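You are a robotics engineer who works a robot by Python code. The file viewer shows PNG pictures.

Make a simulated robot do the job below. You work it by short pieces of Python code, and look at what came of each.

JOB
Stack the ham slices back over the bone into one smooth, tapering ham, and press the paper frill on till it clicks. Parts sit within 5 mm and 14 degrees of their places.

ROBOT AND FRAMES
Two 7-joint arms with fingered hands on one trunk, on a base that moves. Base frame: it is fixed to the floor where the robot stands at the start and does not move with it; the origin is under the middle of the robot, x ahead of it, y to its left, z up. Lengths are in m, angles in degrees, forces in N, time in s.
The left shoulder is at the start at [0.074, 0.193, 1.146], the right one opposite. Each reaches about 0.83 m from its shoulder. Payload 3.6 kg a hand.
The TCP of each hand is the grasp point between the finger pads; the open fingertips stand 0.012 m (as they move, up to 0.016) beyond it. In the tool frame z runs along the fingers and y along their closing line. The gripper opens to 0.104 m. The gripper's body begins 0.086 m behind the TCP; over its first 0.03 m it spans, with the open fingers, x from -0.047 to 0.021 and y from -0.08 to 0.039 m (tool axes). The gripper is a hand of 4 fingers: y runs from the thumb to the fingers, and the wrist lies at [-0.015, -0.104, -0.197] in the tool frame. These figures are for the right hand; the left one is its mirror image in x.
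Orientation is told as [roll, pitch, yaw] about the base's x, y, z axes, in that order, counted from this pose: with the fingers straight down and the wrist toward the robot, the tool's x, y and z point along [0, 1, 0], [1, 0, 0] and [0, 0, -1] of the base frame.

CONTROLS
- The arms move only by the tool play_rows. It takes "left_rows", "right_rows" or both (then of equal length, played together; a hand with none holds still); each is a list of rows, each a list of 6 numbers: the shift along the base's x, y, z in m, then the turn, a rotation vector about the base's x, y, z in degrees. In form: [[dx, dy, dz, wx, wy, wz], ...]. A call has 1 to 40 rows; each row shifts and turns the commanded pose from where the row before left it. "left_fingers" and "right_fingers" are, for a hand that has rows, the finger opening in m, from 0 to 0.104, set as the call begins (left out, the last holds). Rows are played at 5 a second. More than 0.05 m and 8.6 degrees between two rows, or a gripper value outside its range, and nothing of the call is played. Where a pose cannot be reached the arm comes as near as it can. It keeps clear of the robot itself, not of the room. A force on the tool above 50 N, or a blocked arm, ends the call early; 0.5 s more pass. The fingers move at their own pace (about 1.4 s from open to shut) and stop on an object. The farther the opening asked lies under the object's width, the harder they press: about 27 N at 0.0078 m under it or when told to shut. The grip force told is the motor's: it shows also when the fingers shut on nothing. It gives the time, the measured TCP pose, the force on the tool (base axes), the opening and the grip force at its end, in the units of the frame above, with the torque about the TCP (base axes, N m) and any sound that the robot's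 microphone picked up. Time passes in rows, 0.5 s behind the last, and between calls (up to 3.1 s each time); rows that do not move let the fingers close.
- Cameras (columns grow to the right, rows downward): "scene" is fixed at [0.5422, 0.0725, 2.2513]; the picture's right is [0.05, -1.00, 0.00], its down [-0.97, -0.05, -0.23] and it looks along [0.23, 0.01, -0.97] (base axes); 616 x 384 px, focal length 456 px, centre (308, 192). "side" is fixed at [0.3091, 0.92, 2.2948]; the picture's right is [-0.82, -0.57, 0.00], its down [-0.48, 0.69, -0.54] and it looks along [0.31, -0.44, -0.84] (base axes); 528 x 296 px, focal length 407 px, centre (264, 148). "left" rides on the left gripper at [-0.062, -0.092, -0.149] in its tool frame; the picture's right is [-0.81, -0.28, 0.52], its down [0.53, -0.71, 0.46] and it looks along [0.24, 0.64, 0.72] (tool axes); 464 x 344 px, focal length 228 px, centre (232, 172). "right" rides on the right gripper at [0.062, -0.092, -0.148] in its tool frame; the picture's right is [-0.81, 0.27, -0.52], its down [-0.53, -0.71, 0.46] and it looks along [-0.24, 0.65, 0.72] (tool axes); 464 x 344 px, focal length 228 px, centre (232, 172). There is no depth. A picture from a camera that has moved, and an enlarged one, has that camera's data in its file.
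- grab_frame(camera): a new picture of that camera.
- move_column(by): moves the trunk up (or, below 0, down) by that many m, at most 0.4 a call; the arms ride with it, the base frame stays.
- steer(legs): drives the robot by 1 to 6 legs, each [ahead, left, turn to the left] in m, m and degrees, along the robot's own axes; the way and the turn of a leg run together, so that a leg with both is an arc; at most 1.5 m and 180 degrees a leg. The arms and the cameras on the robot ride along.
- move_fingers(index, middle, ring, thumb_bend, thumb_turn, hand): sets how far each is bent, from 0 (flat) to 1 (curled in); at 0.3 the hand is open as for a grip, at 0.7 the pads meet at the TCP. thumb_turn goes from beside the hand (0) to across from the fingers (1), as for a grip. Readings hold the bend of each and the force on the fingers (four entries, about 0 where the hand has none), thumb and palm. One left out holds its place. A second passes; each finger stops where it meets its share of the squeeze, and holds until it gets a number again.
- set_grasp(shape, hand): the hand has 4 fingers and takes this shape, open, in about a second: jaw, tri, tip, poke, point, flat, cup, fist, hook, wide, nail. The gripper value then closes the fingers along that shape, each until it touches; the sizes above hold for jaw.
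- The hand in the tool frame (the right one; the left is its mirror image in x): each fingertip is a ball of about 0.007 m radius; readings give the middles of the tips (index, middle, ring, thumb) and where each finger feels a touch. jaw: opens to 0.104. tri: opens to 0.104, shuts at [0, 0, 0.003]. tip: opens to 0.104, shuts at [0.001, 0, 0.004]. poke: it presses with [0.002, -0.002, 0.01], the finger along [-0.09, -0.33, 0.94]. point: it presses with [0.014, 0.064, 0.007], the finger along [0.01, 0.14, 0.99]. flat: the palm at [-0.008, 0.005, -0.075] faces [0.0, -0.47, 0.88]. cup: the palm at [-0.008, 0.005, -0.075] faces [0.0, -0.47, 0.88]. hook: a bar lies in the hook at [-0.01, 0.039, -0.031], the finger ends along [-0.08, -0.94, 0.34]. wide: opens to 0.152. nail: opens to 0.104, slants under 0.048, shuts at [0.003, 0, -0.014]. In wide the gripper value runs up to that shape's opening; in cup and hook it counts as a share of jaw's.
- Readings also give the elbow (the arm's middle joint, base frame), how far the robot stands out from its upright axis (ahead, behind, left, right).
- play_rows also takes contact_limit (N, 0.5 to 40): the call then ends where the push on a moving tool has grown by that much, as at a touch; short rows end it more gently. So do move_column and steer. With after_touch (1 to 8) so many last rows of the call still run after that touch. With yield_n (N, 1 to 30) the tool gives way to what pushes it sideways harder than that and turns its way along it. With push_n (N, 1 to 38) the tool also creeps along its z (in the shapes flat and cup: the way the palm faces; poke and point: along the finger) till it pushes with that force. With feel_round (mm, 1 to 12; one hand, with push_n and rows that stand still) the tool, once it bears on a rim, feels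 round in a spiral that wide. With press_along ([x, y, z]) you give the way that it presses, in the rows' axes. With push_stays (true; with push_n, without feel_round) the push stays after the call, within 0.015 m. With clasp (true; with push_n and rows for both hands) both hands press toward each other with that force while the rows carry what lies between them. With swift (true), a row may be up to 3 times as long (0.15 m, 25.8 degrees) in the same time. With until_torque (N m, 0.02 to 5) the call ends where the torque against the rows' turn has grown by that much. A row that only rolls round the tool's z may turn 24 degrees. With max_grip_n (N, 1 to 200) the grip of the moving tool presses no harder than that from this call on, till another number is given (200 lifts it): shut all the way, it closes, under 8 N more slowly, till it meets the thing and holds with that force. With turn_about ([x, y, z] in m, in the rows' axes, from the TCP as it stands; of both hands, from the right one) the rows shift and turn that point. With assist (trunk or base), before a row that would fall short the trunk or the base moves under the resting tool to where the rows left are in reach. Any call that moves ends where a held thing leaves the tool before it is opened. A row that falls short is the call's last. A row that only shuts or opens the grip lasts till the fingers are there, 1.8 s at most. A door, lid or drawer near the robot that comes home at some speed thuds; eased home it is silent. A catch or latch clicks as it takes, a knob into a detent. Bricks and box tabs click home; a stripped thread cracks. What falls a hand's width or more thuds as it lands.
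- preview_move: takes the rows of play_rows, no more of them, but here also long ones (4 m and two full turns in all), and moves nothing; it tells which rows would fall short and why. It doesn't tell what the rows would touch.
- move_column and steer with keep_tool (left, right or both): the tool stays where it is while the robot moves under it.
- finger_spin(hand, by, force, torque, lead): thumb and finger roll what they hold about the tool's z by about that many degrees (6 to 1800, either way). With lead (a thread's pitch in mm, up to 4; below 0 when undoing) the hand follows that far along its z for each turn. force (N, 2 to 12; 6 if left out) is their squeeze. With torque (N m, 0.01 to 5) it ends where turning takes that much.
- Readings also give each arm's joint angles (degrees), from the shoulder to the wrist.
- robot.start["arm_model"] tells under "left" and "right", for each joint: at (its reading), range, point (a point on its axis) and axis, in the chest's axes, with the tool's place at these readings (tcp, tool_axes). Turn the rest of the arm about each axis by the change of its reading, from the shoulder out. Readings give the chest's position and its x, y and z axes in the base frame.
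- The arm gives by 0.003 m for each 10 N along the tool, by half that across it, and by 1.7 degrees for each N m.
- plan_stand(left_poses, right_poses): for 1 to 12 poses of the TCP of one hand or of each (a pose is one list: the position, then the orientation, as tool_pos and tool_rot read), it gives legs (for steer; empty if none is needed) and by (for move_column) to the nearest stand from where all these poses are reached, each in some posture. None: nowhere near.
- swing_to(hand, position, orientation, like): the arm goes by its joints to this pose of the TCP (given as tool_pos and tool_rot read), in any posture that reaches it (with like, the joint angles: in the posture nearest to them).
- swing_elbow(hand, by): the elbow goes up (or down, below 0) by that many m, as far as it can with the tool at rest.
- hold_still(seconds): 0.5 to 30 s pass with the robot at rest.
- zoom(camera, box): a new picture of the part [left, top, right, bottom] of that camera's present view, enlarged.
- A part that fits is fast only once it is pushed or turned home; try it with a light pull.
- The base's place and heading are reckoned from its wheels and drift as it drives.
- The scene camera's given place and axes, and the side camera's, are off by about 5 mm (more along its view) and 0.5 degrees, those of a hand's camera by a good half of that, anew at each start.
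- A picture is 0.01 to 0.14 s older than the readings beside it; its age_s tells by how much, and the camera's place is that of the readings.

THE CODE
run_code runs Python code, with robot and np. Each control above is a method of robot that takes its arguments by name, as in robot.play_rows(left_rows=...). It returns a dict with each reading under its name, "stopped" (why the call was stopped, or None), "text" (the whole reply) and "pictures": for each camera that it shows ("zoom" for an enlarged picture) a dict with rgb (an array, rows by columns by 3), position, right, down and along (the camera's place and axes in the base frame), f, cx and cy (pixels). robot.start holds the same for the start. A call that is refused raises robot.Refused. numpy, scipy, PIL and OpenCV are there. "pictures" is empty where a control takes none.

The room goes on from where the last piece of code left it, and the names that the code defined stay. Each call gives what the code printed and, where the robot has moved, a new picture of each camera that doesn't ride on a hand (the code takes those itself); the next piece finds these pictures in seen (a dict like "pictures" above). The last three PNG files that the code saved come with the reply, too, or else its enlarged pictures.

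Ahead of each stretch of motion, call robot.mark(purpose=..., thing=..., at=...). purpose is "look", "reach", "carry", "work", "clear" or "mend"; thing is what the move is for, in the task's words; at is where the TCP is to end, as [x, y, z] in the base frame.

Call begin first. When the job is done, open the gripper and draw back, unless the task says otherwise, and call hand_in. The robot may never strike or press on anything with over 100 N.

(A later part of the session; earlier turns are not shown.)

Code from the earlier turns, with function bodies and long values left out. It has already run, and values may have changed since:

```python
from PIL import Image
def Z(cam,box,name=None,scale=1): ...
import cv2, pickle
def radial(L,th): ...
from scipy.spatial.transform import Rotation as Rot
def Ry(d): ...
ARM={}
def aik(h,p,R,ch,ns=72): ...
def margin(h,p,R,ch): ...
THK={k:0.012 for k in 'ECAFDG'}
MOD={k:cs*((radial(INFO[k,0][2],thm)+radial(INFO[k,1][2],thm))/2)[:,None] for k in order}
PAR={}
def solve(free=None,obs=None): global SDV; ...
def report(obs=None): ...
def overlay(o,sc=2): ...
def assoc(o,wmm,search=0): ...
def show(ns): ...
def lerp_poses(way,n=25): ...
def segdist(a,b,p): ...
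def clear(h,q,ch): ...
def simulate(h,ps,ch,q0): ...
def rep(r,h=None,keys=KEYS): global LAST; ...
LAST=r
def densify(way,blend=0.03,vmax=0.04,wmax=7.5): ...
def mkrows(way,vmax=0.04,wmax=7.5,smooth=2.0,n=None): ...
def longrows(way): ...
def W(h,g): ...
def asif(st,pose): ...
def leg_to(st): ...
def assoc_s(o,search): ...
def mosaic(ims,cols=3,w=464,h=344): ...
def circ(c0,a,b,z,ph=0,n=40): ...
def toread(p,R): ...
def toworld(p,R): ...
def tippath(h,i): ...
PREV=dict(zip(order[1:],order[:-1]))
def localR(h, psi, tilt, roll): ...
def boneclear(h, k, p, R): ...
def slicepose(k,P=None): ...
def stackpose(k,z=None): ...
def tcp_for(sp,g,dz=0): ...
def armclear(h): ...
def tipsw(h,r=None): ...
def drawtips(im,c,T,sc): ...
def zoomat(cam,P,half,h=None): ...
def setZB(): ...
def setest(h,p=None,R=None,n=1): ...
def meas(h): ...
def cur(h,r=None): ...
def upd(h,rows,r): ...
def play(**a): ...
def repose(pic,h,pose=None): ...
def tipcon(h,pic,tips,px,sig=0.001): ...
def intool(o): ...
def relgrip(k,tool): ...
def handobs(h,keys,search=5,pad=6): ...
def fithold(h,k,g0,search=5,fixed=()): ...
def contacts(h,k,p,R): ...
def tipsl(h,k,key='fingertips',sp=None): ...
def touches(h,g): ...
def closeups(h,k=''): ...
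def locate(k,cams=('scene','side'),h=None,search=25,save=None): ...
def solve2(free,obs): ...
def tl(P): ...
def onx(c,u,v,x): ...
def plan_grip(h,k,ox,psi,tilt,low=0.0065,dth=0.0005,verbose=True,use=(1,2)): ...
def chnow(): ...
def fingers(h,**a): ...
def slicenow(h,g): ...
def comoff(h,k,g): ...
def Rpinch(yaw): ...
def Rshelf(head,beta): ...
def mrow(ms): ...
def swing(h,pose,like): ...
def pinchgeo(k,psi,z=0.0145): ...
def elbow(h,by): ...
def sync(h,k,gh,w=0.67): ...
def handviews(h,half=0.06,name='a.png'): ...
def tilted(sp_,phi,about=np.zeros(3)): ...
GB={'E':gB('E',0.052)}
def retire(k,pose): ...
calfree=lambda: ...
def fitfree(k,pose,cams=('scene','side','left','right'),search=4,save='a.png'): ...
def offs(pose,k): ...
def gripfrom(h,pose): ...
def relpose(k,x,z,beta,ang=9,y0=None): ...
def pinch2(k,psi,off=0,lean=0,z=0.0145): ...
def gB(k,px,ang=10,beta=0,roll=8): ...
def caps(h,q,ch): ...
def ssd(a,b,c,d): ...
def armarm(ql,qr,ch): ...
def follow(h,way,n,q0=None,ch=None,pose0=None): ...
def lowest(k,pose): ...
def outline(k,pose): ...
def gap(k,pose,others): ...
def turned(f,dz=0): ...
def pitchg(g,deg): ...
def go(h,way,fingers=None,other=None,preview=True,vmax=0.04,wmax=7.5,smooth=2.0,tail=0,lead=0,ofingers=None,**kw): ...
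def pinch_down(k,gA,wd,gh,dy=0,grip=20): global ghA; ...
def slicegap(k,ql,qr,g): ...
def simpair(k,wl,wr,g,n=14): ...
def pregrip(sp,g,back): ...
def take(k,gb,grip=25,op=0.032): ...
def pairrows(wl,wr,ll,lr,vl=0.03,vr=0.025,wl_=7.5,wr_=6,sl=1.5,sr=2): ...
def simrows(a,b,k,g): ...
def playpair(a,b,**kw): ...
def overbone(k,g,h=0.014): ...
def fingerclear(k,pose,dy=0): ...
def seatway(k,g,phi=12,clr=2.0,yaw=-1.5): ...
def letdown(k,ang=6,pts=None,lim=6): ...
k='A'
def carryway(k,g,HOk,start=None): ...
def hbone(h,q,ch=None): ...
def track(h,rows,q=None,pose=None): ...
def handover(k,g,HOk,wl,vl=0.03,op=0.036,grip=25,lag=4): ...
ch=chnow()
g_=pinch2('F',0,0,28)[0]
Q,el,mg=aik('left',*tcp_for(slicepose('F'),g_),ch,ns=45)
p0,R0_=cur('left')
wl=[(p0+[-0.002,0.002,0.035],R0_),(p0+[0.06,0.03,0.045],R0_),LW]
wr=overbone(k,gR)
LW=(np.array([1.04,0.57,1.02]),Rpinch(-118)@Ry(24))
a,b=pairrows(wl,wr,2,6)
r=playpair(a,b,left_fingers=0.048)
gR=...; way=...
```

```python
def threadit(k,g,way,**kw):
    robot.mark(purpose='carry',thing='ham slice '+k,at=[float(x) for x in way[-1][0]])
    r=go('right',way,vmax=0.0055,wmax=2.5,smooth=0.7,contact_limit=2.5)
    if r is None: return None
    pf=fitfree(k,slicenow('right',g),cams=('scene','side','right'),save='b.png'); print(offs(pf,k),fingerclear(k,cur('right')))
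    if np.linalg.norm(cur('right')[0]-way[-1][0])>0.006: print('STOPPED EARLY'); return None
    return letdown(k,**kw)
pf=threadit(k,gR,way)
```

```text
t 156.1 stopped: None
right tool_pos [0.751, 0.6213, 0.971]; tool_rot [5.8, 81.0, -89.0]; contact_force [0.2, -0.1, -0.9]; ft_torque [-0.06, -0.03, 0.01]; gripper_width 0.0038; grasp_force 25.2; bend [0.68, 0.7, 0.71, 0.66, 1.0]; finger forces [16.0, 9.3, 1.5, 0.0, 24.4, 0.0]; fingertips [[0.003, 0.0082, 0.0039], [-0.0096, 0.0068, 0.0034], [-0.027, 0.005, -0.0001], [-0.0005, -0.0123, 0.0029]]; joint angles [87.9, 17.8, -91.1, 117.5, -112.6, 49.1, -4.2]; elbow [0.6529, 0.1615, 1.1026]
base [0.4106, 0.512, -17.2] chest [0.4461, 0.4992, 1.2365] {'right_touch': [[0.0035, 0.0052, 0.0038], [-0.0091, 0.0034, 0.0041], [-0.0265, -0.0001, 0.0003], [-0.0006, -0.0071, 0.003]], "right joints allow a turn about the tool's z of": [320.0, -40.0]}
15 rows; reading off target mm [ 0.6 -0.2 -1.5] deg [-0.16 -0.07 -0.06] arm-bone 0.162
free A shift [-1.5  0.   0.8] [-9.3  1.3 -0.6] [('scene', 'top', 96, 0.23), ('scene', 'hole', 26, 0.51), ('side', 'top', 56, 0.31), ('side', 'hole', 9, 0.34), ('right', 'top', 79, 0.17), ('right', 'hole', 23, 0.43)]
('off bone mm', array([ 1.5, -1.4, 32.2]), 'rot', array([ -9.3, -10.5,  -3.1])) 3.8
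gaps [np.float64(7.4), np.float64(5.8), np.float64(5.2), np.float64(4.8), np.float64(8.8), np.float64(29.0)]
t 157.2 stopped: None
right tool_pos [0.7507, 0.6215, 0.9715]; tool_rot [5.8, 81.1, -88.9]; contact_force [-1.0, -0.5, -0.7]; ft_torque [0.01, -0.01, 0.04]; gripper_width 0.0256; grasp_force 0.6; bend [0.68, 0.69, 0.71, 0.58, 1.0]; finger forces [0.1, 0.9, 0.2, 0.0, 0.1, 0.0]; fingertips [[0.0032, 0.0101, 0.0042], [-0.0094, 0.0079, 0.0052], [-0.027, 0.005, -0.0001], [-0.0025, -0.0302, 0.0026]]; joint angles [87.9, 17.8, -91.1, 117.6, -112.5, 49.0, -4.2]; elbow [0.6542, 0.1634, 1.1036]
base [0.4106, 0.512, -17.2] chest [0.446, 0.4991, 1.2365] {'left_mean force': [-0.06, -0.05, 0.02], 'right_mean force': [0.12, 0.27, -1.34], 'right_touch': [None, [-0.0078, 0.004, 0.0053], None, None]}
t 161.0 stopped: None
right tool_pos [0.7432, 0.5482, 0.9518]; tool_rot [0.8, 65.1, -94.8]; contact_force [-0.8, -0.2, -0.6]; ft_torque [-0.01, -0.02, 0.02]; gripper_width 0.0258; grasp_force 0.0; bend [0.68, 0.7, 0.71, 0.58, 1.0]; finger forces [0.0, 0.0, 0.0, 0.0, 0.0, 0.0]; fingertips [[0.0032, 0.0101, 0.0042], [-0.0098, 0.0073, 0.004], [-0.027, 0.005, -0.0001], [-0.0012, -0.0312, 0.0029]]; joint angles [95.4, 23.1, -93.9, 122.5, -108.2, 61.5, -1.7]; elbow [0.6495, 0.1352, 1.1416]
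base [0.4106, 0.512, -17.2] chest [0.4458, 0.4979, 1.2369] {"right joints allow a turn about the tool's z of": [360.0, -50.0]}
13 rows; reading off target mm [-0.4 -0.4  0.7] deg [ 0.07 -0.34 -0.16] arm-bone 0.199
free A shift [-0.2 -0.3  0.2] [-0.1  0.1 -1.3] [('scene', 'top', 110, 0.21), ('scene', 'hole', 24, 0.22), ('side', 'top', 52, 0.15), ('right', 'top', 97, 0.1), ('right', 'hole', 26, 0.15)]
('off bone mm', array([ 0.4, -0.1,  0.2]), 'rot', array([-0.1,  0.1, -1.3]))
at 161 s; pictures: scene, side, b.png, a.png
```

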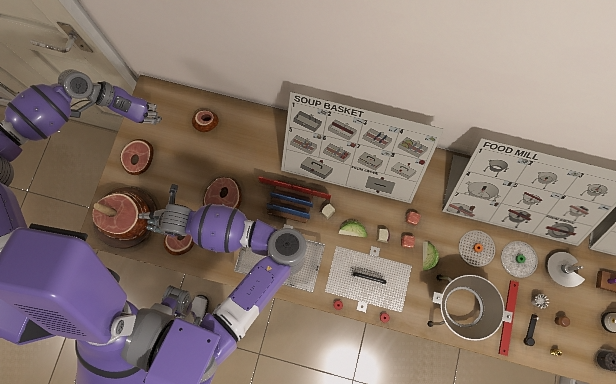

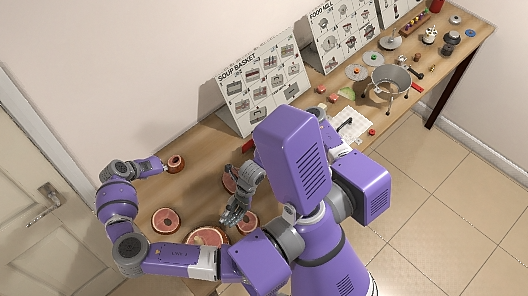

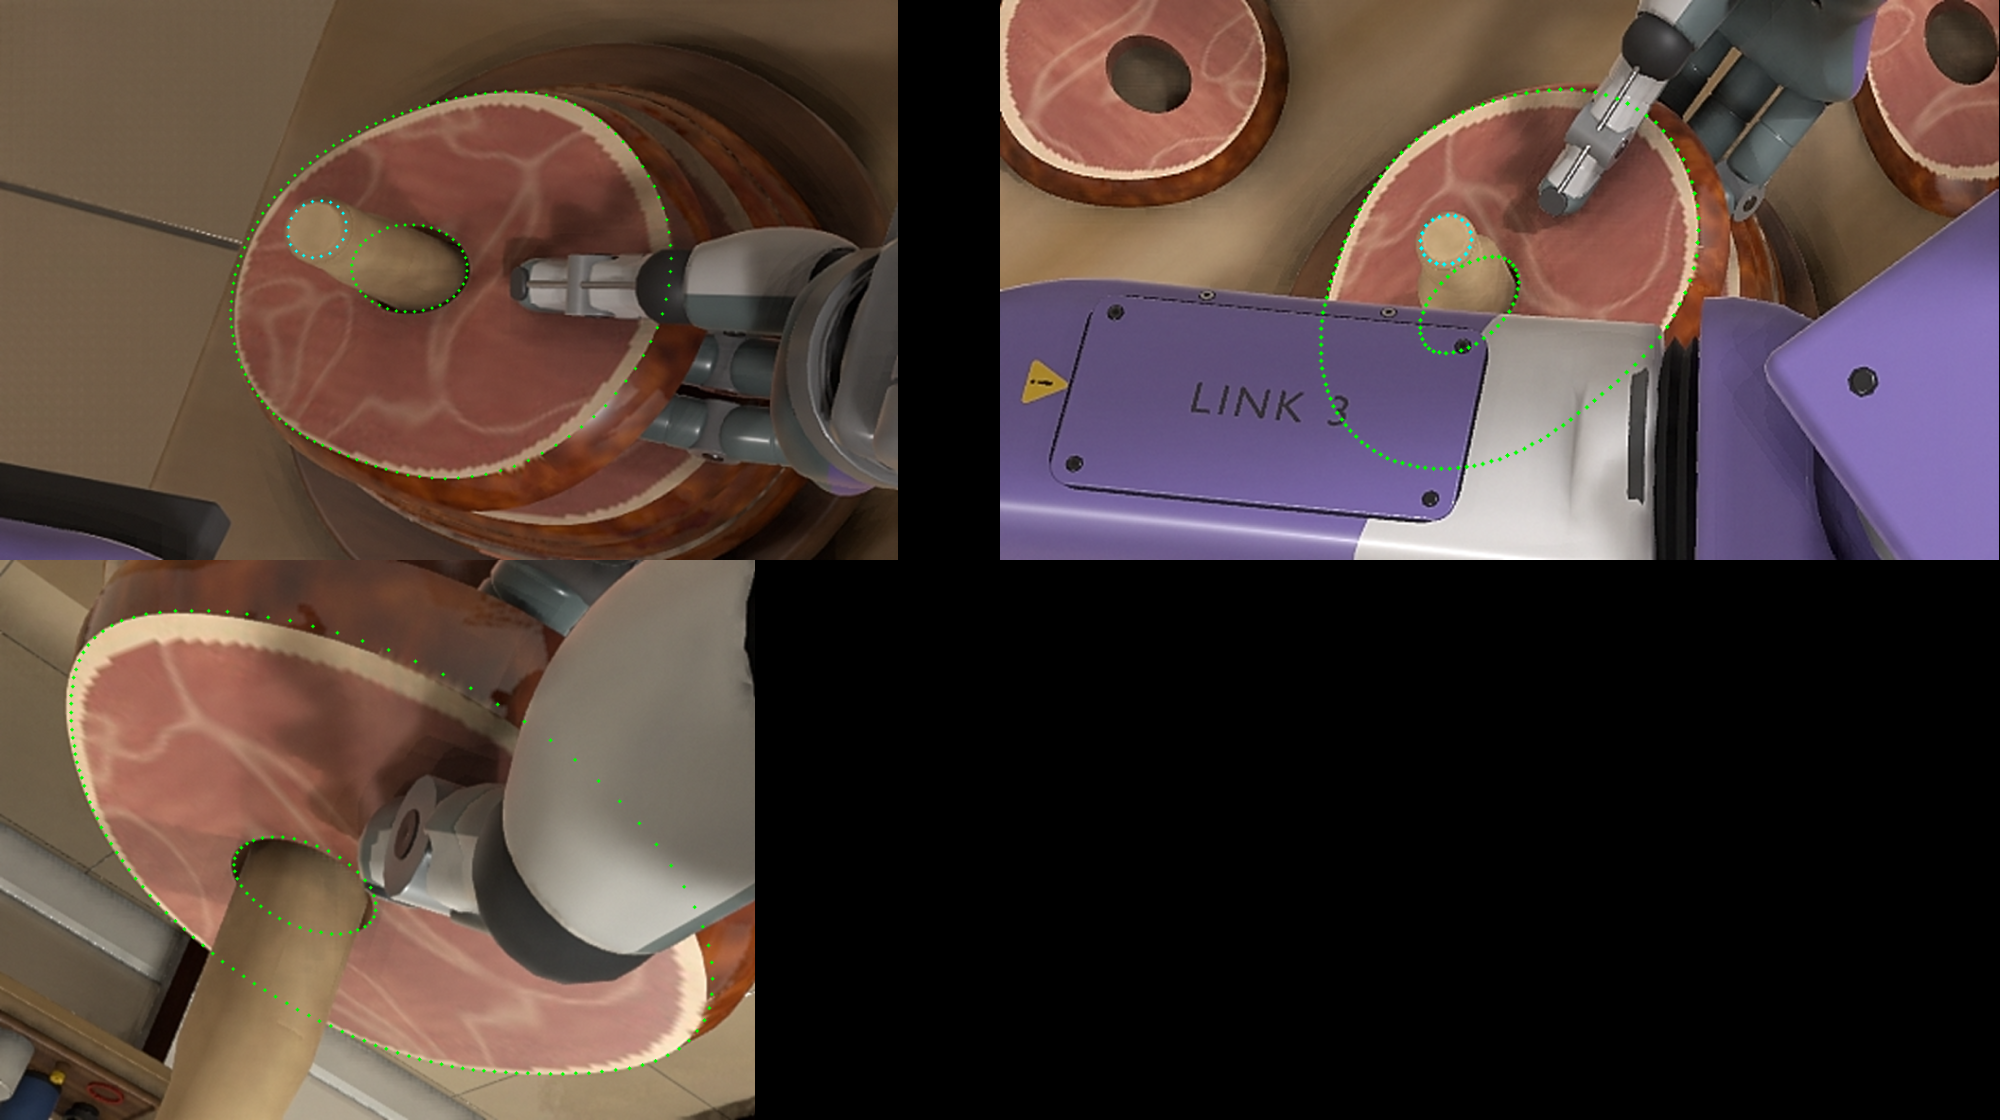

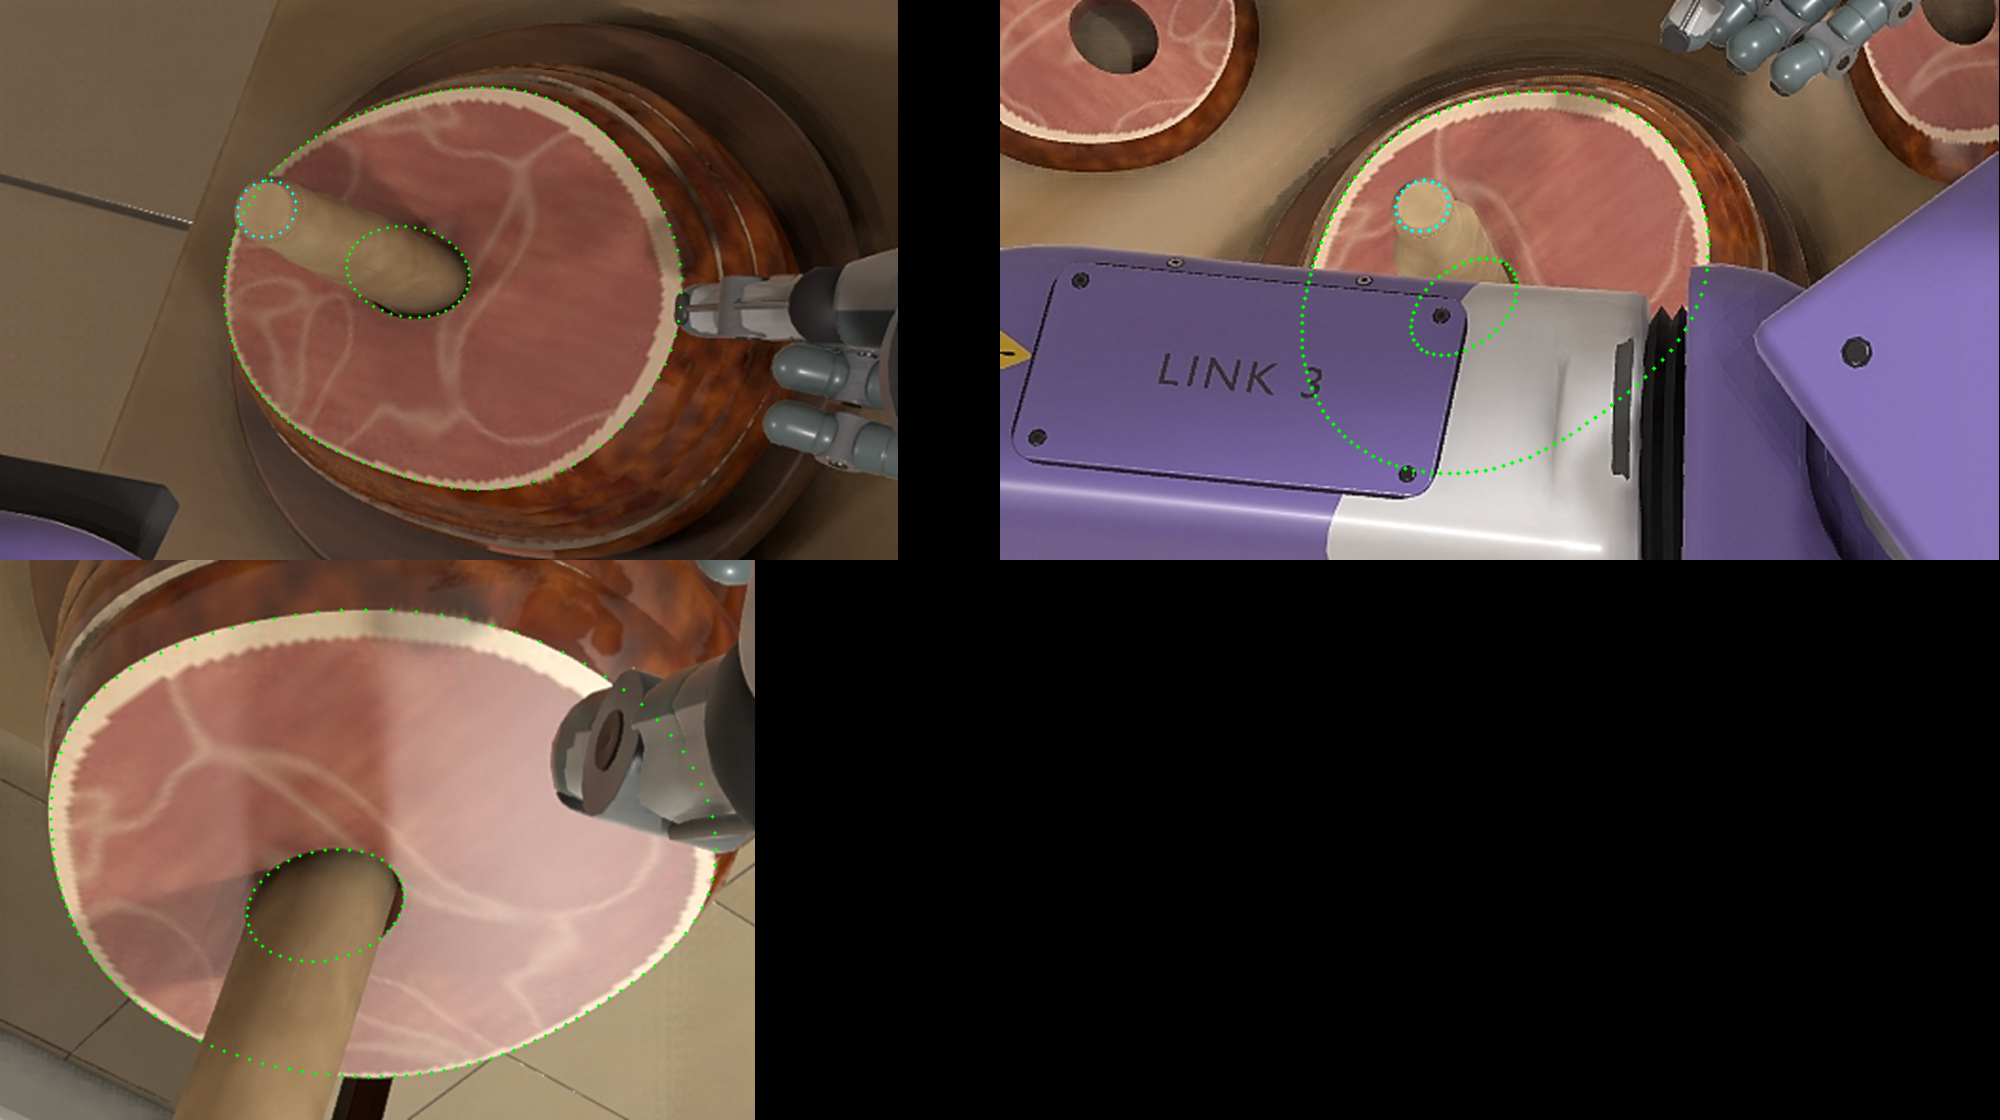

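```python
k='F'; ch=chnow()
gA,wd,info=pinch2(k,2,2,27); gA=pitchg(gA,0.0); print(wd,info)
hov=tcp_for(slicepose(k),gA,0.028); pr,Rr=cur('right')
wl=[(np.array([0.96,0.44,0.98]),Rpinch(-165)@Ry(27)),(hov[0]+[0.005,0.01,0.025],hov[1]),hov]
RW=(np.array([0.735,0.30,1.0]),Rshelf(84,5))
wr=[(pr+[-0.003,-0.06,0.025],Rshelf(84,18)),RW]
a,b=pairrows(wl,wr,1,0,vl=0.03,vr=0.035,sl=1.5,sr=1.5)
for (ql,ml,pl,Rl),(qr,mr,pr_,Rr_) in zip(track('left',a),track('right',b)): print(ql.round(),round(ml),qr.round(),round(mr),armarm(ql,qr,ch),hbone('left',ql))
print(robot.preview_move(left_rows=a,right_rows=b)['text'])
a2=a+mkrows([hov,tcp_for(slicepose(k),gA,-0.002)],0.01); print(robot.preview_move(left_rows=a2,right_rows=b+[[0]*6]*(len(a2)-len(a)))['text'])
```

```text
0.03275 {'d': np.float64(-0.7), 'rimoff': np.float64(-2.0), 'c': array([-11. ,  -0.2])}
[ 117.   55. -102.   75.  134.  -59. -102.] 30 [  95.   26.  -93.  123. -107.   61.   -4.] 21 (np.float64(0.194), 'fing', 'cam') (0.171, 'upper')
[ 117.   54. -102.   75.  134.  -60. -104.] 30 [  95.   33.  -92.  126. -103.   58.   -9.] 18 (np.float64(0.211), 'fing', 'cam') (0.169, 'upper')
[ 115.   52. -101.   74.  136.  -63. -108.] 28 [ 93.  41. -89. 128. -98.  55. -18.] 16 (np.float64(0.223), 'fing', 'cam') (0.163, 'upper')
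[ 114.   49. -100.   73.  136.  -66. -113.] 28 [ 93.  48. -89. 128. -91.  52. -27.] 16 (np.float64(0.218), 'fing', 'thumb') (0.156, 'upper')
[ 112.   46.  -99.   71.  137.  -69. -118.] 27 [ 93.  55. -88. 127. -84.  51. -38.] 17 (np.float64(0.212), 'fing', 'thumb') (0.147, 'upper')
[ 111.   42.  -98.   69.  137.  -72. -123.] 27 [ 91.  61. -86. 125. -76.  52. -49.] 19 (np.float64(0.209), 'fing', 'thumb') (0.138, 'upper')
[ 110.   39.  -97.   67.  136.  -76. -127.] 28 [ 88.  66. -83. 121. -68.  54. -60.] 23 (np.float64(0.209), 'fing', 'thumb') (0.129, 'upper')
[ 108.   35.  -95.   65.  135.  -80. -131.] 29 [ 87.  69. -81. 118. -61.  57. -69.] 26 (np.float64(0.208), 'fing', 'thumb') (0.118, 'upper')
[ 108.   31.  -96.   62.  136.  -82. -136.] 28 [ 87.  70. -81. 116. -58.  58. -72.] 28 (np.float64(0.195), 'fing', 'thumb') (0.111, 'upper')
[ 107.   26.  -97.   59.  135.  -85. -140.] 29 [ 87.  70. -81. 116. -58.  58. -72.] 28 (np.float64(0.176), 'fing', 'thumb') (0.103, 'upper')
[ 105.   22.  -97.   56.  134.  -88. -145.] 27 [ 87.  70. -81. 116. -58.  58. -72.] 28 (np.float64(0.156), 'fing', 'thumb') (0.095, 'upper')
[ 104.   17.  -97.   52.  132.  -92. -149.] 23 [ 87.  70. -81. 116. -58.  58. -72.] 28 (np.float64(0.137), 'fing', 'fing') (0.088, 'upper')
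[ 103.   11.  -98.   47.  131.  -95. -154.] 18 [ 87.  70. -81. 116. -58.  58. -72.] 28 (np.float64(0.119), 'fing', 'fing') (0.085, 'upper')
[ 101.    8.  -98.   43.  130.  -95. -157.] 15 [ 87.  70. -81. 116. -58.  58. -72.] 28 (np.float64(0.112), 'fing', 'fing') (0.081, 'upper')
[ 101.    7.  -99.   42.  130.  -94. -158.] 14 [ 87.  70. -81. 116. -58.  58. -72.] 28 (np.float64(0.111), 'fing', 'fing') (0.08, 'upper')
every row is in reach
left fingertips at the last pose, as now bent (base frame): [[0.854, 0.357, 0.898], [0.891, 0.362, 0.948], [0.891, 0.351, 0.963], [0.914, 0.339, 0.899]]
right fingertips at the last pose, as now bent (base frame): [[0.738, 0.303, 0.99], [0.725, 0.304, 0.993], [0.708, 0.302, 0.995], [0.733, 0.306, 1.031]]
every row is in reach
left fingertips at the last pose, as now bent (base frame): [[0.854, 0.357, 0.868], [0.891, 0.362, 0.918], [0.891, 0.351, 0.933], [0.914, 0.339, 0.869]]
right fingertips at the last pose, as now bent (base frame): [[0.738, 0.303, 0.99], [0.725, 0.304, 0.993], [0.708, 0.302, 0.995], [0.733, 0.306, 1.031]]
at 161 s; pictures: scene, side
```

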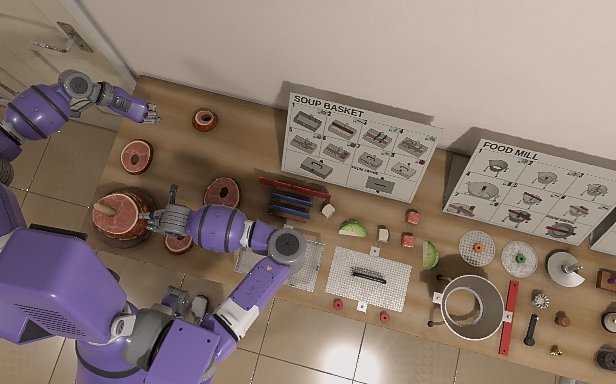

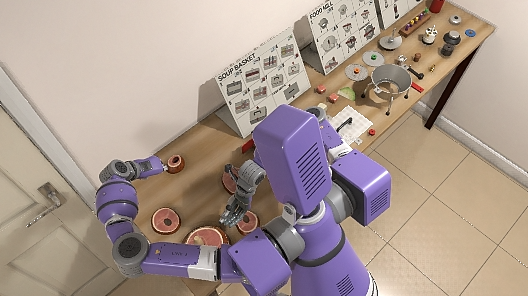

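```python
RW=(np.array([0.755,0.32,1.0]),Rshelf(84,5)); wr[-1]=RW
a,b=pairrows(wl,wr,0,0,vl=0.03,vr=0.03,sl=1.5,sr=1.5)
robot.mark(purpose='reach',thing='ham slice F (fourth)',at=[float(x) for x in tcp_for(slicepose(k),gA)[0]])
r=playpair(a,b,right_fingers=0.038)
gh,im=fithold('left',k,relgrip(k,toworld(*cur('left')))); touches('left',gh); Image.fromarray(im).save('a.png'); print(gh[0],gA[0],np.degrees(Rot.from_matrix(gh[1]@gA[1].T).as_rotvec()).round(1))
```

```text
t 164.2 stopped: None
left tool_pos [0.8835, 0.3502, 0.9007]; tool_rot [27.1, -0.3, 162.7]; contact_force [0.1, 0.4, 0.4]; ft_torque [0.0, 0.0, -0.01]; gripper_width 0.049; grasp_force 0.0; bend [0.51, 0.93, 0.95, 0.51, 1.0]; finger forces [0.0, 0.0, 0.0, 0.0, 0.0, 0.0]; fingertips [[0.0004, 0.0317, 0.004], [0.0089, -0.0028, -0.0467], [0.0246, -0.0073, -0.0558], [-0.0002, -0.0323, 0.0033]]; joint angles [99.9, 6.7, -97.5, 41.1, 128.9, -95.1, -157.6]; elbow [0.8157, 0.5917, 1.1565]
right tool_pos [0.7551, 0.3194, 1.0008]; tool_rot [0.8, 85.1, -95.2]; contact_force [-0.4, -0.1, -0.2]; ft_torque [-0.03, 0.0, -0.02]; gripper_width 0.036; grasp_force 0.1; bend [0.56, 0.55, 0.55, 0.57, 1.0]; finger forces [0.0, 0.0, 0.0, 0.0, 0.0, 0.1]; fingertips [[0.0056, 0.0261, 0.0041], [-0.011, 0.0256, 0.0038], [-0.0273, 0.0263, 0.0006], [0.0002, -0.0274, 0.0023]]; joint angles [86.8, 65.2, -79.9, 114.5, -61.0, 57.1, -68.1]; elbow [0.4642, 0.0091, 1.1678]
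base [0.4106, 0.512, -17.2] chest [0.4458, 0.498, 1.2372] {"left joints allow a turn about the tool's z of": [30.0, -160.0], "right joints allow a turn about the tool's z of": [310.0, -60.0]}
arm-bone 0.09
held F shift mm [ 0.5 -0.5 -0.5] turn deg [-0.1  0.   0. ] [('top', 89, 0.23), ('hole', 38, 0.25)]
   index [-3.2  0.8 39.1] touch None
   middle [-37.2 -15.9  88. ] touch None
   ring [-42.   -6.3 103.3] touch None
   thumb [-67.1  -2.3  39.4] touch None
[-0.03477407 -0.00246983  0.04243148] [-0.03428977 -0.00281485  0.01406403] [ 0.1 -0.1 -0. ]
at 164 s; pictures: scene, side, a.png
```

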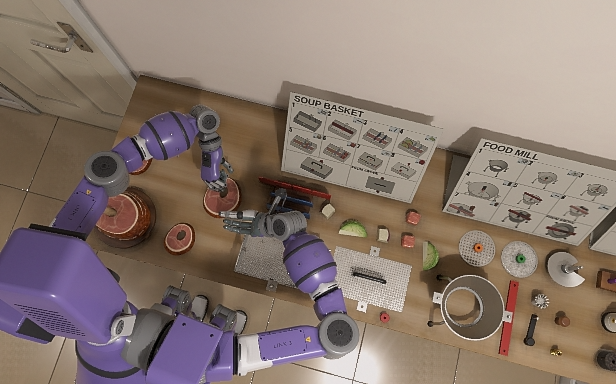

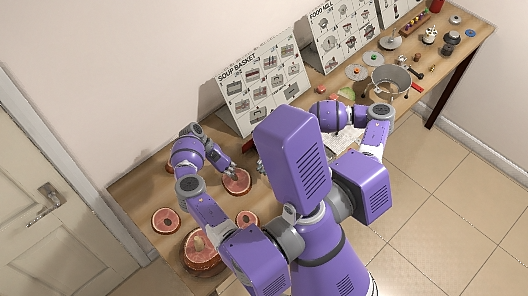

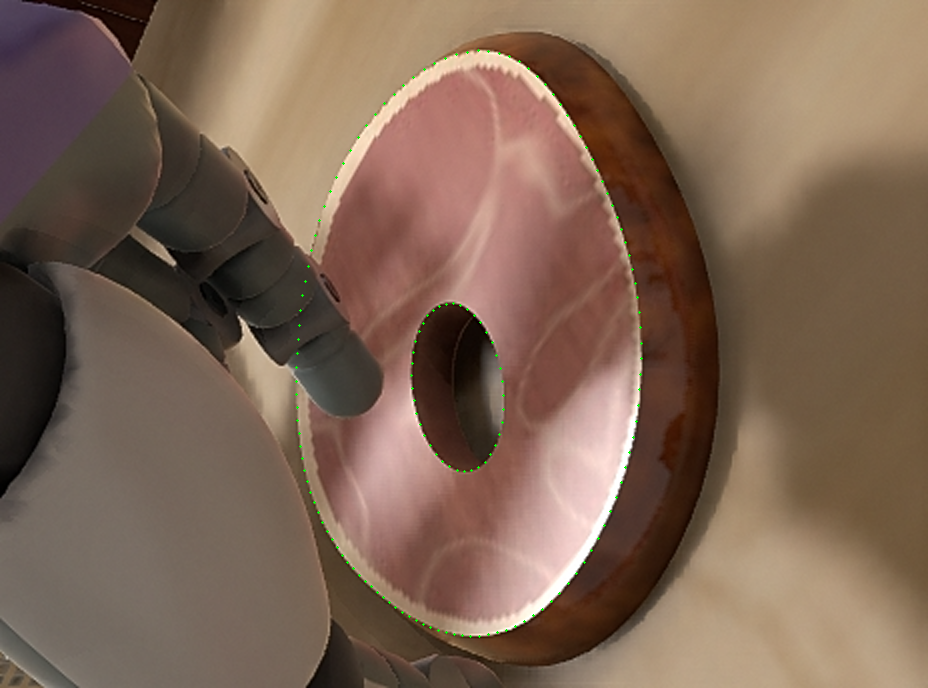

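```python
def pinch_down(k,gA,wd,gh,dy=0,dx=0,grip=10,dz=-0.0012,still=5,under=0.018):
    sync('left',k,gh,w=0.8); g1=(gA[0]+[dx,dy,0],gA[1])
    r=go('left',[tcp_for(slicepose(k),g1,0.010),tcp_for(slicepose(k),g1,dz)],vmax=0.006,smooth=0.8,contact_limit=3)
    g,im=fithold('left',k,relgrip(k,toworld(*cur('left')))); touches('left',g)
    T=np.array(LAST['left_fingertips'])@g[1].T+g[0]
    if max(T[0,2],T[3,2])>0.0118: print('NOT DEEP ENOUGH'); Image.fromarray(im).save('a.png'); return None
    r=play(left_rows=[[0]*6]*still,left_fingers=max(0.0,round(wd-under,4)),max_grip_n=grip)
    g,im0=fithold('left',k,g); touches('left',g); Image.fromarray(im0).save('a.png')
    return g
def lift(k,g,HOk):
    robot.mark(purpose='carry',thing='ham slice '+k,at=[float(x) for x in tcp_for(HOk,g)[0]])
    r=play(left_rows=[[0,0,z,0,0,0] for z in(.002,.005,.007,.006)])
    g2,im=fithold('left',k,g,search=8); touches('left',g2); print(lowest(k,slicenow('left',g2))); Image.fromarray(im).save('b.png'); return g2
HOk=(np.array([0.90,0.50,0.955]),stackpose(k)[1]); GB[k]=gB(k,0.043,6,roll=6)
g=pinch_down(k,gA,wd,gh,dy=0.001,grip=10)
if g is not None and min(LAST['left_finger forces'][0],LAST['left_finger forces'][4])>4: gh2=lift(k,g,HOk)
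```

```text
t 165.9 stopped: None
left tool_pos [0.8836, 0.3499, 0.8716]; tool_rot [27.1, -0.1, 162.8]; contact_force [-0.4, 0.0, 0.8]; ft_torque [0.02, 0.0, 0.02]; gripper_width 0.049; grasp_force 0.1; bend [0.51, 0.93, 0.95, 0.51, 1.0]; finger forces [0.1, 0.0, 0.1, 0.1, 0.2, 0.1]; fingertips [[0.0004, 0.0317, 0.004], [0.0089, -0.0028, -0.0467], [0.0246, -0.0073, -0.0558], [-0.0002, -0.0323, 0.0033]]; joint angles [97.9, 3.8, -100.7, 35.1, 130.2, -94.2, -161.9]; elbow [0.8084, 0.5805, 1.1448]
base [0.4106, 0.512, -17.2] chest [0.4474, 0.499, 1.2363] {"left joints allow a turn about the tool's z of": [20.0, -160.0]}
6 rows; reading off target mm [ 0.3  1.1 -0.5] deg [-0.07  0.13  0.1 ] arm-bone 0.083
held F shift mm [ 0.1 -0.7 -0. ] turn deg [-0.1  0.3  0.7] [('top', 71, 0.2), ('hole', 31, 0.23)]
   index [-2.8  2.   9.4] touch None
   middle [-37.2 -14.4  58.2] touch None
   ring [-42.   -4.7  73.5] touch None
   thumb [-66.8  -0.4   9.4] touch None
t 167.6 stopped: None
left tool_pos [0.8834, 0.3498, 0.8716]; tool_rot [27.2, -0.1, 162.7]; contact_force [-0.4, 0.2, 0.4]; ft_torque [-0.01, 0.0, 0.01]; gripper_width 0.0321; grasp_force 4.9; bend [0.59, 0.99, 1.0, 0.58, 1.0]; finger forces [3.2, 0.1, 0.0, 0.0, 2.8, 0.0]; fingertips [[0.0002, 0.0211, 0.0037], [0.0093, -0.0028, -0.0561], [0.0254, -0.0066, -0.0627], [-0.0002, -0.0218, 0.0018]]; joint angles [97.9, 3.8, -100.7, 35.2, 130.2, -94.2, -161.9]; elbow [0.8084, 0.5805, 1.1448]
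base [0.4106, 0.512, -17.2] chest [0.4475, 0.499, 1.2363] {'left_mean force': [-0.03, -0.04, 0.42], 'left_touch': [[0.0007, 0.016, 0.0035], None, None, [-0.0014, -0.0166, 0.0052]], 'right_mean force': [-0.05, 0.04, -0.11], "left joints allow a turn about the tool's z of": [20.0, -160.0]}
held F shift mm [ 0.  -0.  -0.1] turn deg [ 0.  -0.1  0.1] [('top', 66, 0.23), ('hole', 26, 0.24)]
   index [-13.5   1.5   9.6] touch [-18.6   1.7  10. ]
   middle [-37.1 -18.2  66.9] touch None
   ring [-41.2  -7.   80.1] touch None
   thumb [-56.3  -0.7  11. ] touch [-51.1  -0.1   7.4]
at 168 s; pictures: scene, side, a.png
```

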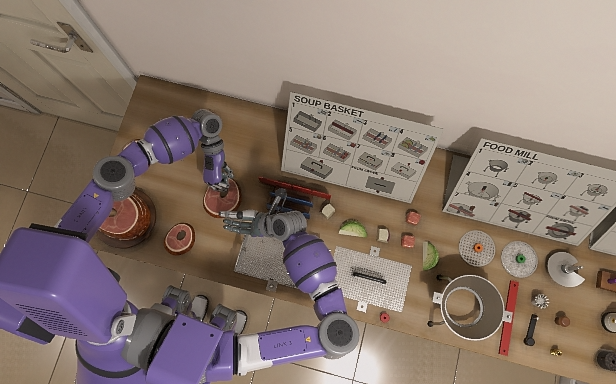

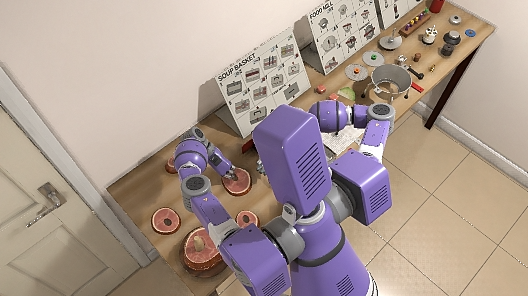

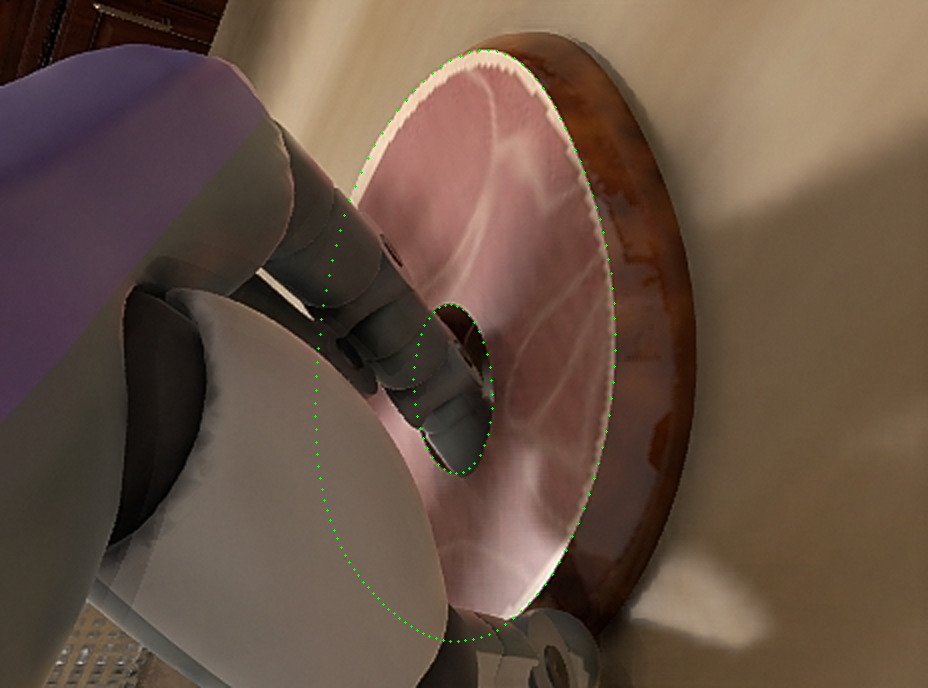

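```python
def lift(k,g,HOk,lead=3):
    robot.mark(purpose='carry',thing='ham slice '+k,at=[float(x) for x in tcp_for(HOk,g)[0]])
    r=play(left_rows=[[0]*6]*lead+[[0,0,z,0,0,0] for z in(.002,.005,.007,.006)])
    g2,im=fithold('left',k,g,search=8); touches('left',g2); print(lowest(k,slicenow('left',g2))); Image.fromarray(im).save('b.png'); return g2
gh2=lift(k,g,HOk)
```

```text
t 169.7 stopped: stopped in row 7 (left hand): the held thing left the tool; the commanded pose is now the measured one
left tool_pos [0.8838, 0.3476, 0.8929]; tool_rot [27.0, 0.0, 162.7]; contact_force [0.1, -0.5, 0.0]; ft_torque [-0.03, 0.0, 0.02]; gripper_width 0.0173; grasp_force 8.5; bend [0.65, 0.94, 0.96, 0.64, 1.0]; finger forces [0.0, 0.0, 0.0, 0.1, 0.0, 0.0]; fingertips [[-0.0006, 0.0141, 0.004], [0.0091, -0.0041, -0.0483], [0.0251, -0.0065, -0.0558], [-0.0011, -0.0153, 0.0022]]; joint angles [99.8, 6.0, -99.5, 39.9, 130.1, -94.2, -158.9]; elbow [0.8107, 0.5918, 1.1573]
base [0.4106, 0.512, -17.2] chest [0.4475, 0.499, 1.2363] {"left joints allow a turn about the tool's z of": [20.0, -160.0], 'stopped in row 7 (left hand)': 'the held thing left the tool; the commanded pose is now the measured one'}
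  (estimate reset; reading-command mm [ 0.4 -1.6  0.9] [ 0. -0. -0.] )
numpy/_core/fromnumeric.py:3860: RuntimeWarning: Mean of empty slice.
  return _methods._mean(a, axis=axis, dtype=dtype,
numpy/_core/_methods.py:144: RuntimeWarning: invalid value encountered in scalar divide
  ret = ret.dtype.type(ret / rcount)
held F shift mm [-19.    2.4   5.6] turn deg [13.8  0.3 -0.5] [('top', 0, nan), ('hole', 5, 0.09)]
   index [-1.4 -0.8  3.7] touch None
   middle [-19.7  -4.   56.7] touch None
   ring [-22.6   9.8  67.7] touch None
   thumb [-30.8  -2.7   5.2] touch None
(np.float64(12.7), array([ 0.029, -0.056]))
at 170 s; pictures: scene, side, b.png
```

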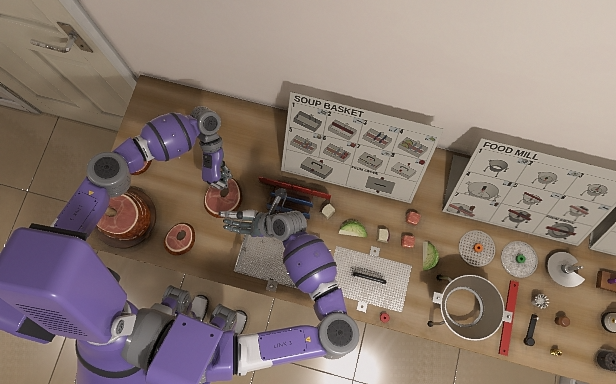

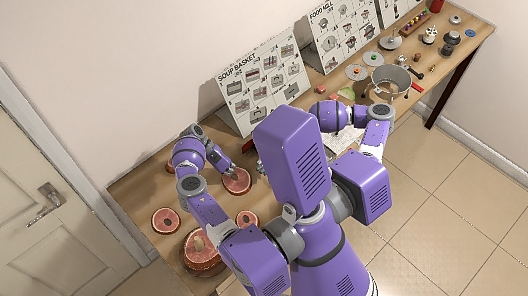

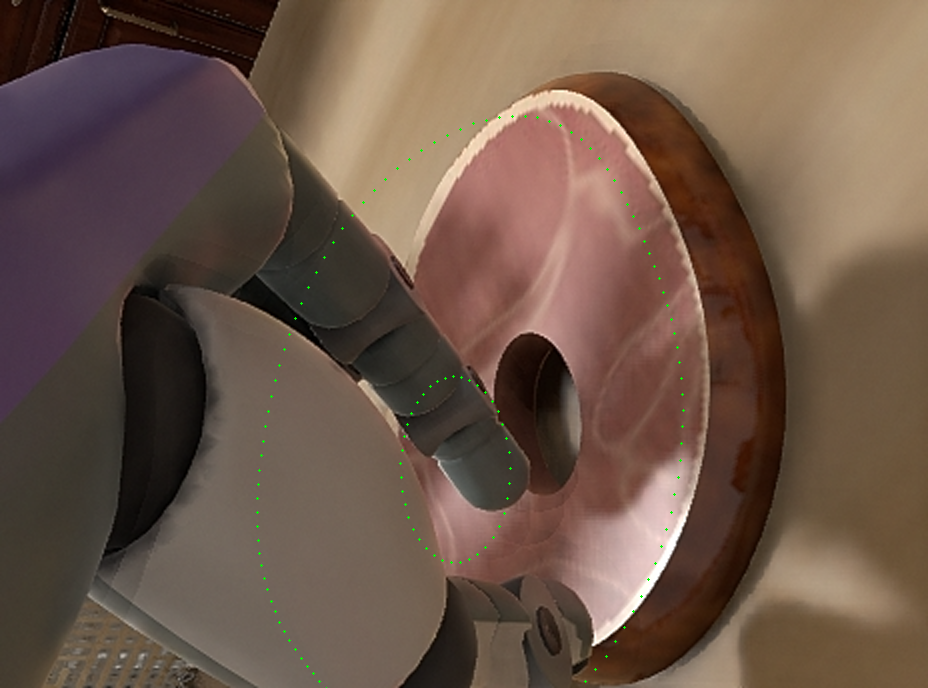

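```python
old=PAR['F'].copy(); retire('F',old)
gh,im=fithold('left',k,relgrip(k,toworld(*cur('left'))),search=8); touches('left',gh); sp=slicenow('left',gh); Image.fromarray(im).save('a.png')
print(old,sp[0],np.degrees(Rot.from_matrix(sp[1]).as_rotvec()), 'moved in slice frame',((sp[0]-slicepose(k)[0])@slicepose(k)[1]*1000).round(1))
locate('F',search=8)
for kk in 'ECAFDGB':
    print(kk,[(a,round(float(radial(MOD[kk],np.radians([a]))[0])*1000,1),round(np.degrees(np.arctan((radial(MOD[PREV[kk]],np.radians([a]))[0]-radial(MOD[kk],np.radians([a]))[0])/THK[kk])),1)) for a in(180,135,90,0,-90,-135)])
o=Z('scene',[0,0,200,200]); o2=Z('side',[0,60,260,296])
Image.fromarray(np.hstack([cv2.resize(o['rgb'],(800,800)),cv2.resize(o2['rgb'],(880,800))])).save('b.png'); print(o['rgb'].shape,o['f'],o['cx'],o['cy'],o2['rgb'].shape)
```

```text
held F shift mm [-2.5  1.4  1.2] turn deg [-0.   0.1  2.4] [('top', 61, 0.22), ('hole', 29, 0.29)]
   index [-18.6   0.4  28.6] touch None
   middle [-37.1 -14.6  79.5] touch None
   ring [-39.4  -3.7  93.5] touch None
   thumb [-48.1  -0.7  29.9] touch None
[0.84705306 0.35289135 2.79670578] [0.84897432 0.35074654 0.86045548] [ -0.18168599   0.02200971 162.61359194] moved in slice frame [-2.5  1.4  1.2]
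scene [('Ft', 79, 0.17), ('Fh', 29, 0.18)]
side [('Ft', 93, 0.23), ('Fh', 32, 0.25)]
F [0.8481 0.3514] 162.3
E [(180, 62.0, np.float64(15.2)), (135, 59.1, np.float64(14.5)), (90, 67.4, np.float64(16.5)), (0, 95.6, np.float64(22.7)), (-90, 64.0, np.float64(15.7)), (-135, 62.0, np.float64(15.2))]
C [(180, 58.1, np.float64(17.9)), (135, 55.5, np.float64(16.6)), (90, 62.9, np.float64(20.4)), (0, 89.6, np.float64(26.5)), (-90, 59.9, np.float64(18.8)), (-135, 58.1, np.float64(18.2))]
A [(180, 53.2, np.float64(22.1)), (135, 50.9, np.float64(21.3)), (90, 57.8, np.float64(23.1)), (0, 82.3, np.float64(31.0)), (-90, 55.2, np.float64(21.6)), (-135, 53.3, np.float64(21.6))]
F [(180, 47.7, np.float64(24.5)), (135, 45.6, np.float64(23.6)), (90, 52.2, np.float64(25.2)), (0, 73.9, np.float64(35.0)), (-90, 49.3, np.float64(25.9)), (-135, 47.8, np.float64(24.9))]
D [(180, 41.6, np.float64(27.1)), (135, 39.7, np.float64(26.3)), (90, 45.2, np.float64(30.0)), (0, 63.9, np.float64(39.9)), (-90, 43.0, np.float64(28.0)), (-135, 41.7, np.float64(26.8))]
G [(180, 34.5, np.float64(30.6)), (135, 32.9, np.float64(29.4)), (90, 37.8, np.float64(31.8)), (0, 53.3, np.float64(41.4)), (-90, 35.6, np.float64(31.6)), (-135, 34.5, np.float64(30.9))]
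B [(180, 22.7, np.float64(24.3)), (135, 21.8, np.float64(23.1)), (90, 25.0, np.float64(26.3)), (0, 34.9, np.float64(35.4)), (-90, 23.4, np.float64(25.1)), (-135, 22.7, np.float64(24.5))]
(384, 616, 3) 876.0 591.4 368.6 (296, 528, 3)
at 170 s; pictures: a.png, b.png
```

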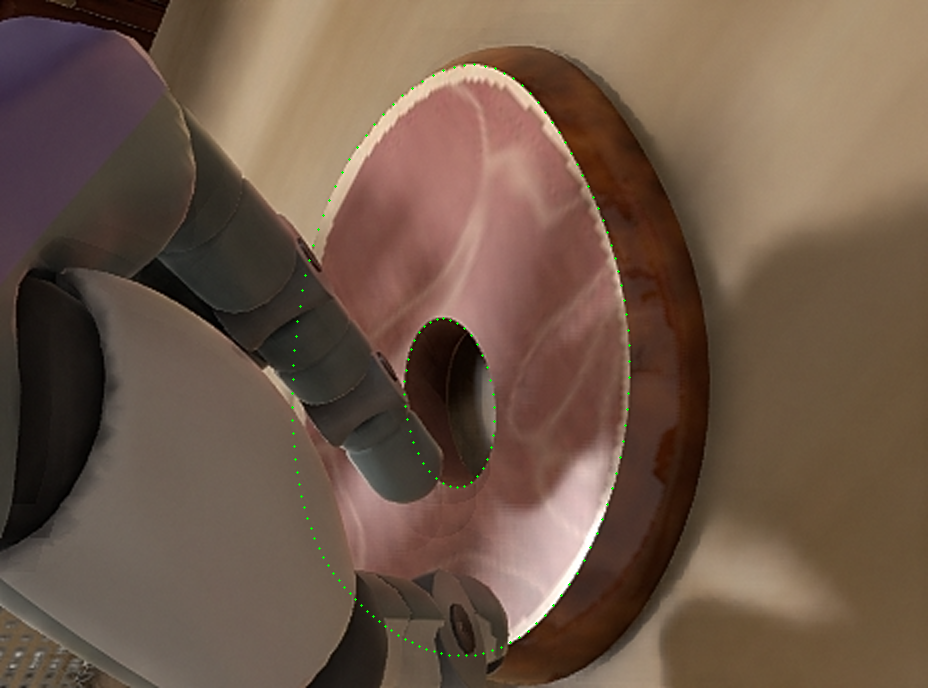

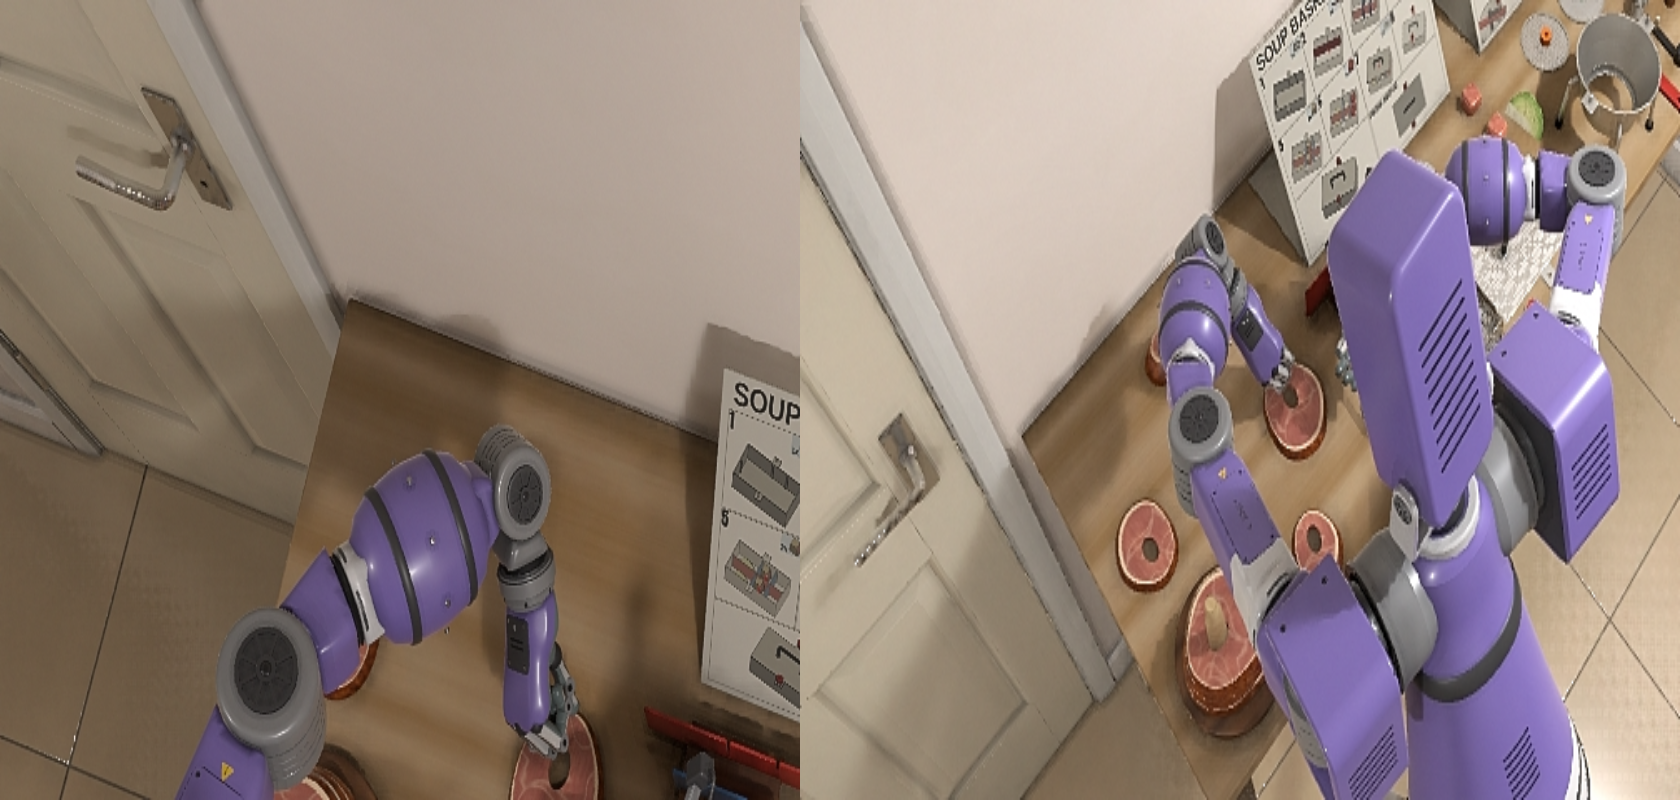

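```python
gh,im=fithold('left',k,gh); sync('left',k,gh,w=0.8)
gA,wd,info=pinch2(k,0.5,0,26); gA=pitchg(gA,3.0); print((np.array([[0,.0215,.0038],[0,-.0215,.0028]])@gA[1].T+gA[0]).round(4))
robot.mark(purpose='mend',thing='ham slice F (fourth)',at=[float(x) for x in tcp_for(slicepose(k),gA)[0]])
r=go('left',[tcp_for(slicepose(k),gA,0.012),tcp_for(slicepose(k),gA,-0.0025)],fingers=0.045,lead=2,vmax=0.005,smooth=0.8,contact_limit=2)
g,im=fithold('left',k,relgrip(k,toworld(*cur('left')))); touches('left',g); Image.fromarray(im).save('a.png')
```

```text
held F shift mm [-0.2 -0.3  0.2] turn deg [-0.1  0.   0.3] [('top', 65, 0.24), ('hole', 27, 0.25)]
[[-0.0129  0.0003  0.0097]
 [-0.0558 -0.0015  0.0126]]
t 172.8 stopped: stopped in row 8 (left hand): the force on the tool changed by as much as was asked; the commanded pose now lies on the row's line, as far along as the tool got
left tool_pos [0.884, 0.3497, 0.8743]; tool_rot [25.9, 2.9, 164.5]; contact_force [-0.1, 0.2, 0.8]; ft_torque [0.02, 0.02, 0.02]; gripper_width 0.0442; grasp_force 0.1; bend [0.52, 0.93, 0.95, 0.54, 1.0]; finger forces [0.4, 0.1, 0.0, 0.0, 0.0, 0.0]; fingertips [[-0.0004, 0.0291, 0.0037], [0.0083, -0.0044, -0.047], [0.0251, -0.0065, -0.0558], [0.0002, -0.0312, 0.0034]]; joint angles [98.8, 8.0, -99.6, 44.3, 127.6, -88.9, -156.7]; elbow [0.8137, 0.6041, 1.1511]
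base [0.4106, 0.512, -17.2] chest [0.4474, 0.499, 1.2363] {'left_touch': [[-0.003, 0.0318, 0.0117], None, None, None], "left joints allow a turn about the tool's z of": [30.0, -150.0], 'stopped in row 8 (left hand)': "the force on the tool changed by as much as was asked; the commanded pose now lies on the row's line, as far along as the tool got"}
  (estimate reset; reading-command mm [-0.6  0.9  3.4] [ 0.1 -0.2 -0.1] )
6 rows; reading off target mm [-0.6  0.9  3.4] deg [ 0.07 -0.23 -0.11] arm-bone 0.081
held F shift mm [ 0.8 -0.1  0.8] turn deg [-0.1  0.2  0.3] [('top', 65, 0.24), ('hole', 27, 0.21)]
   index [-5.3 -0.5  9.3] touch [-3.   0.7  0.8]
   middle [-36.  -15.6  60.2] touch None
   ring [-37.7  -4.4  75.6] touch None
   thumb [-65.5  -1.5  12.7] touch None
at 173 s; pictures: scene, side, a.png
```

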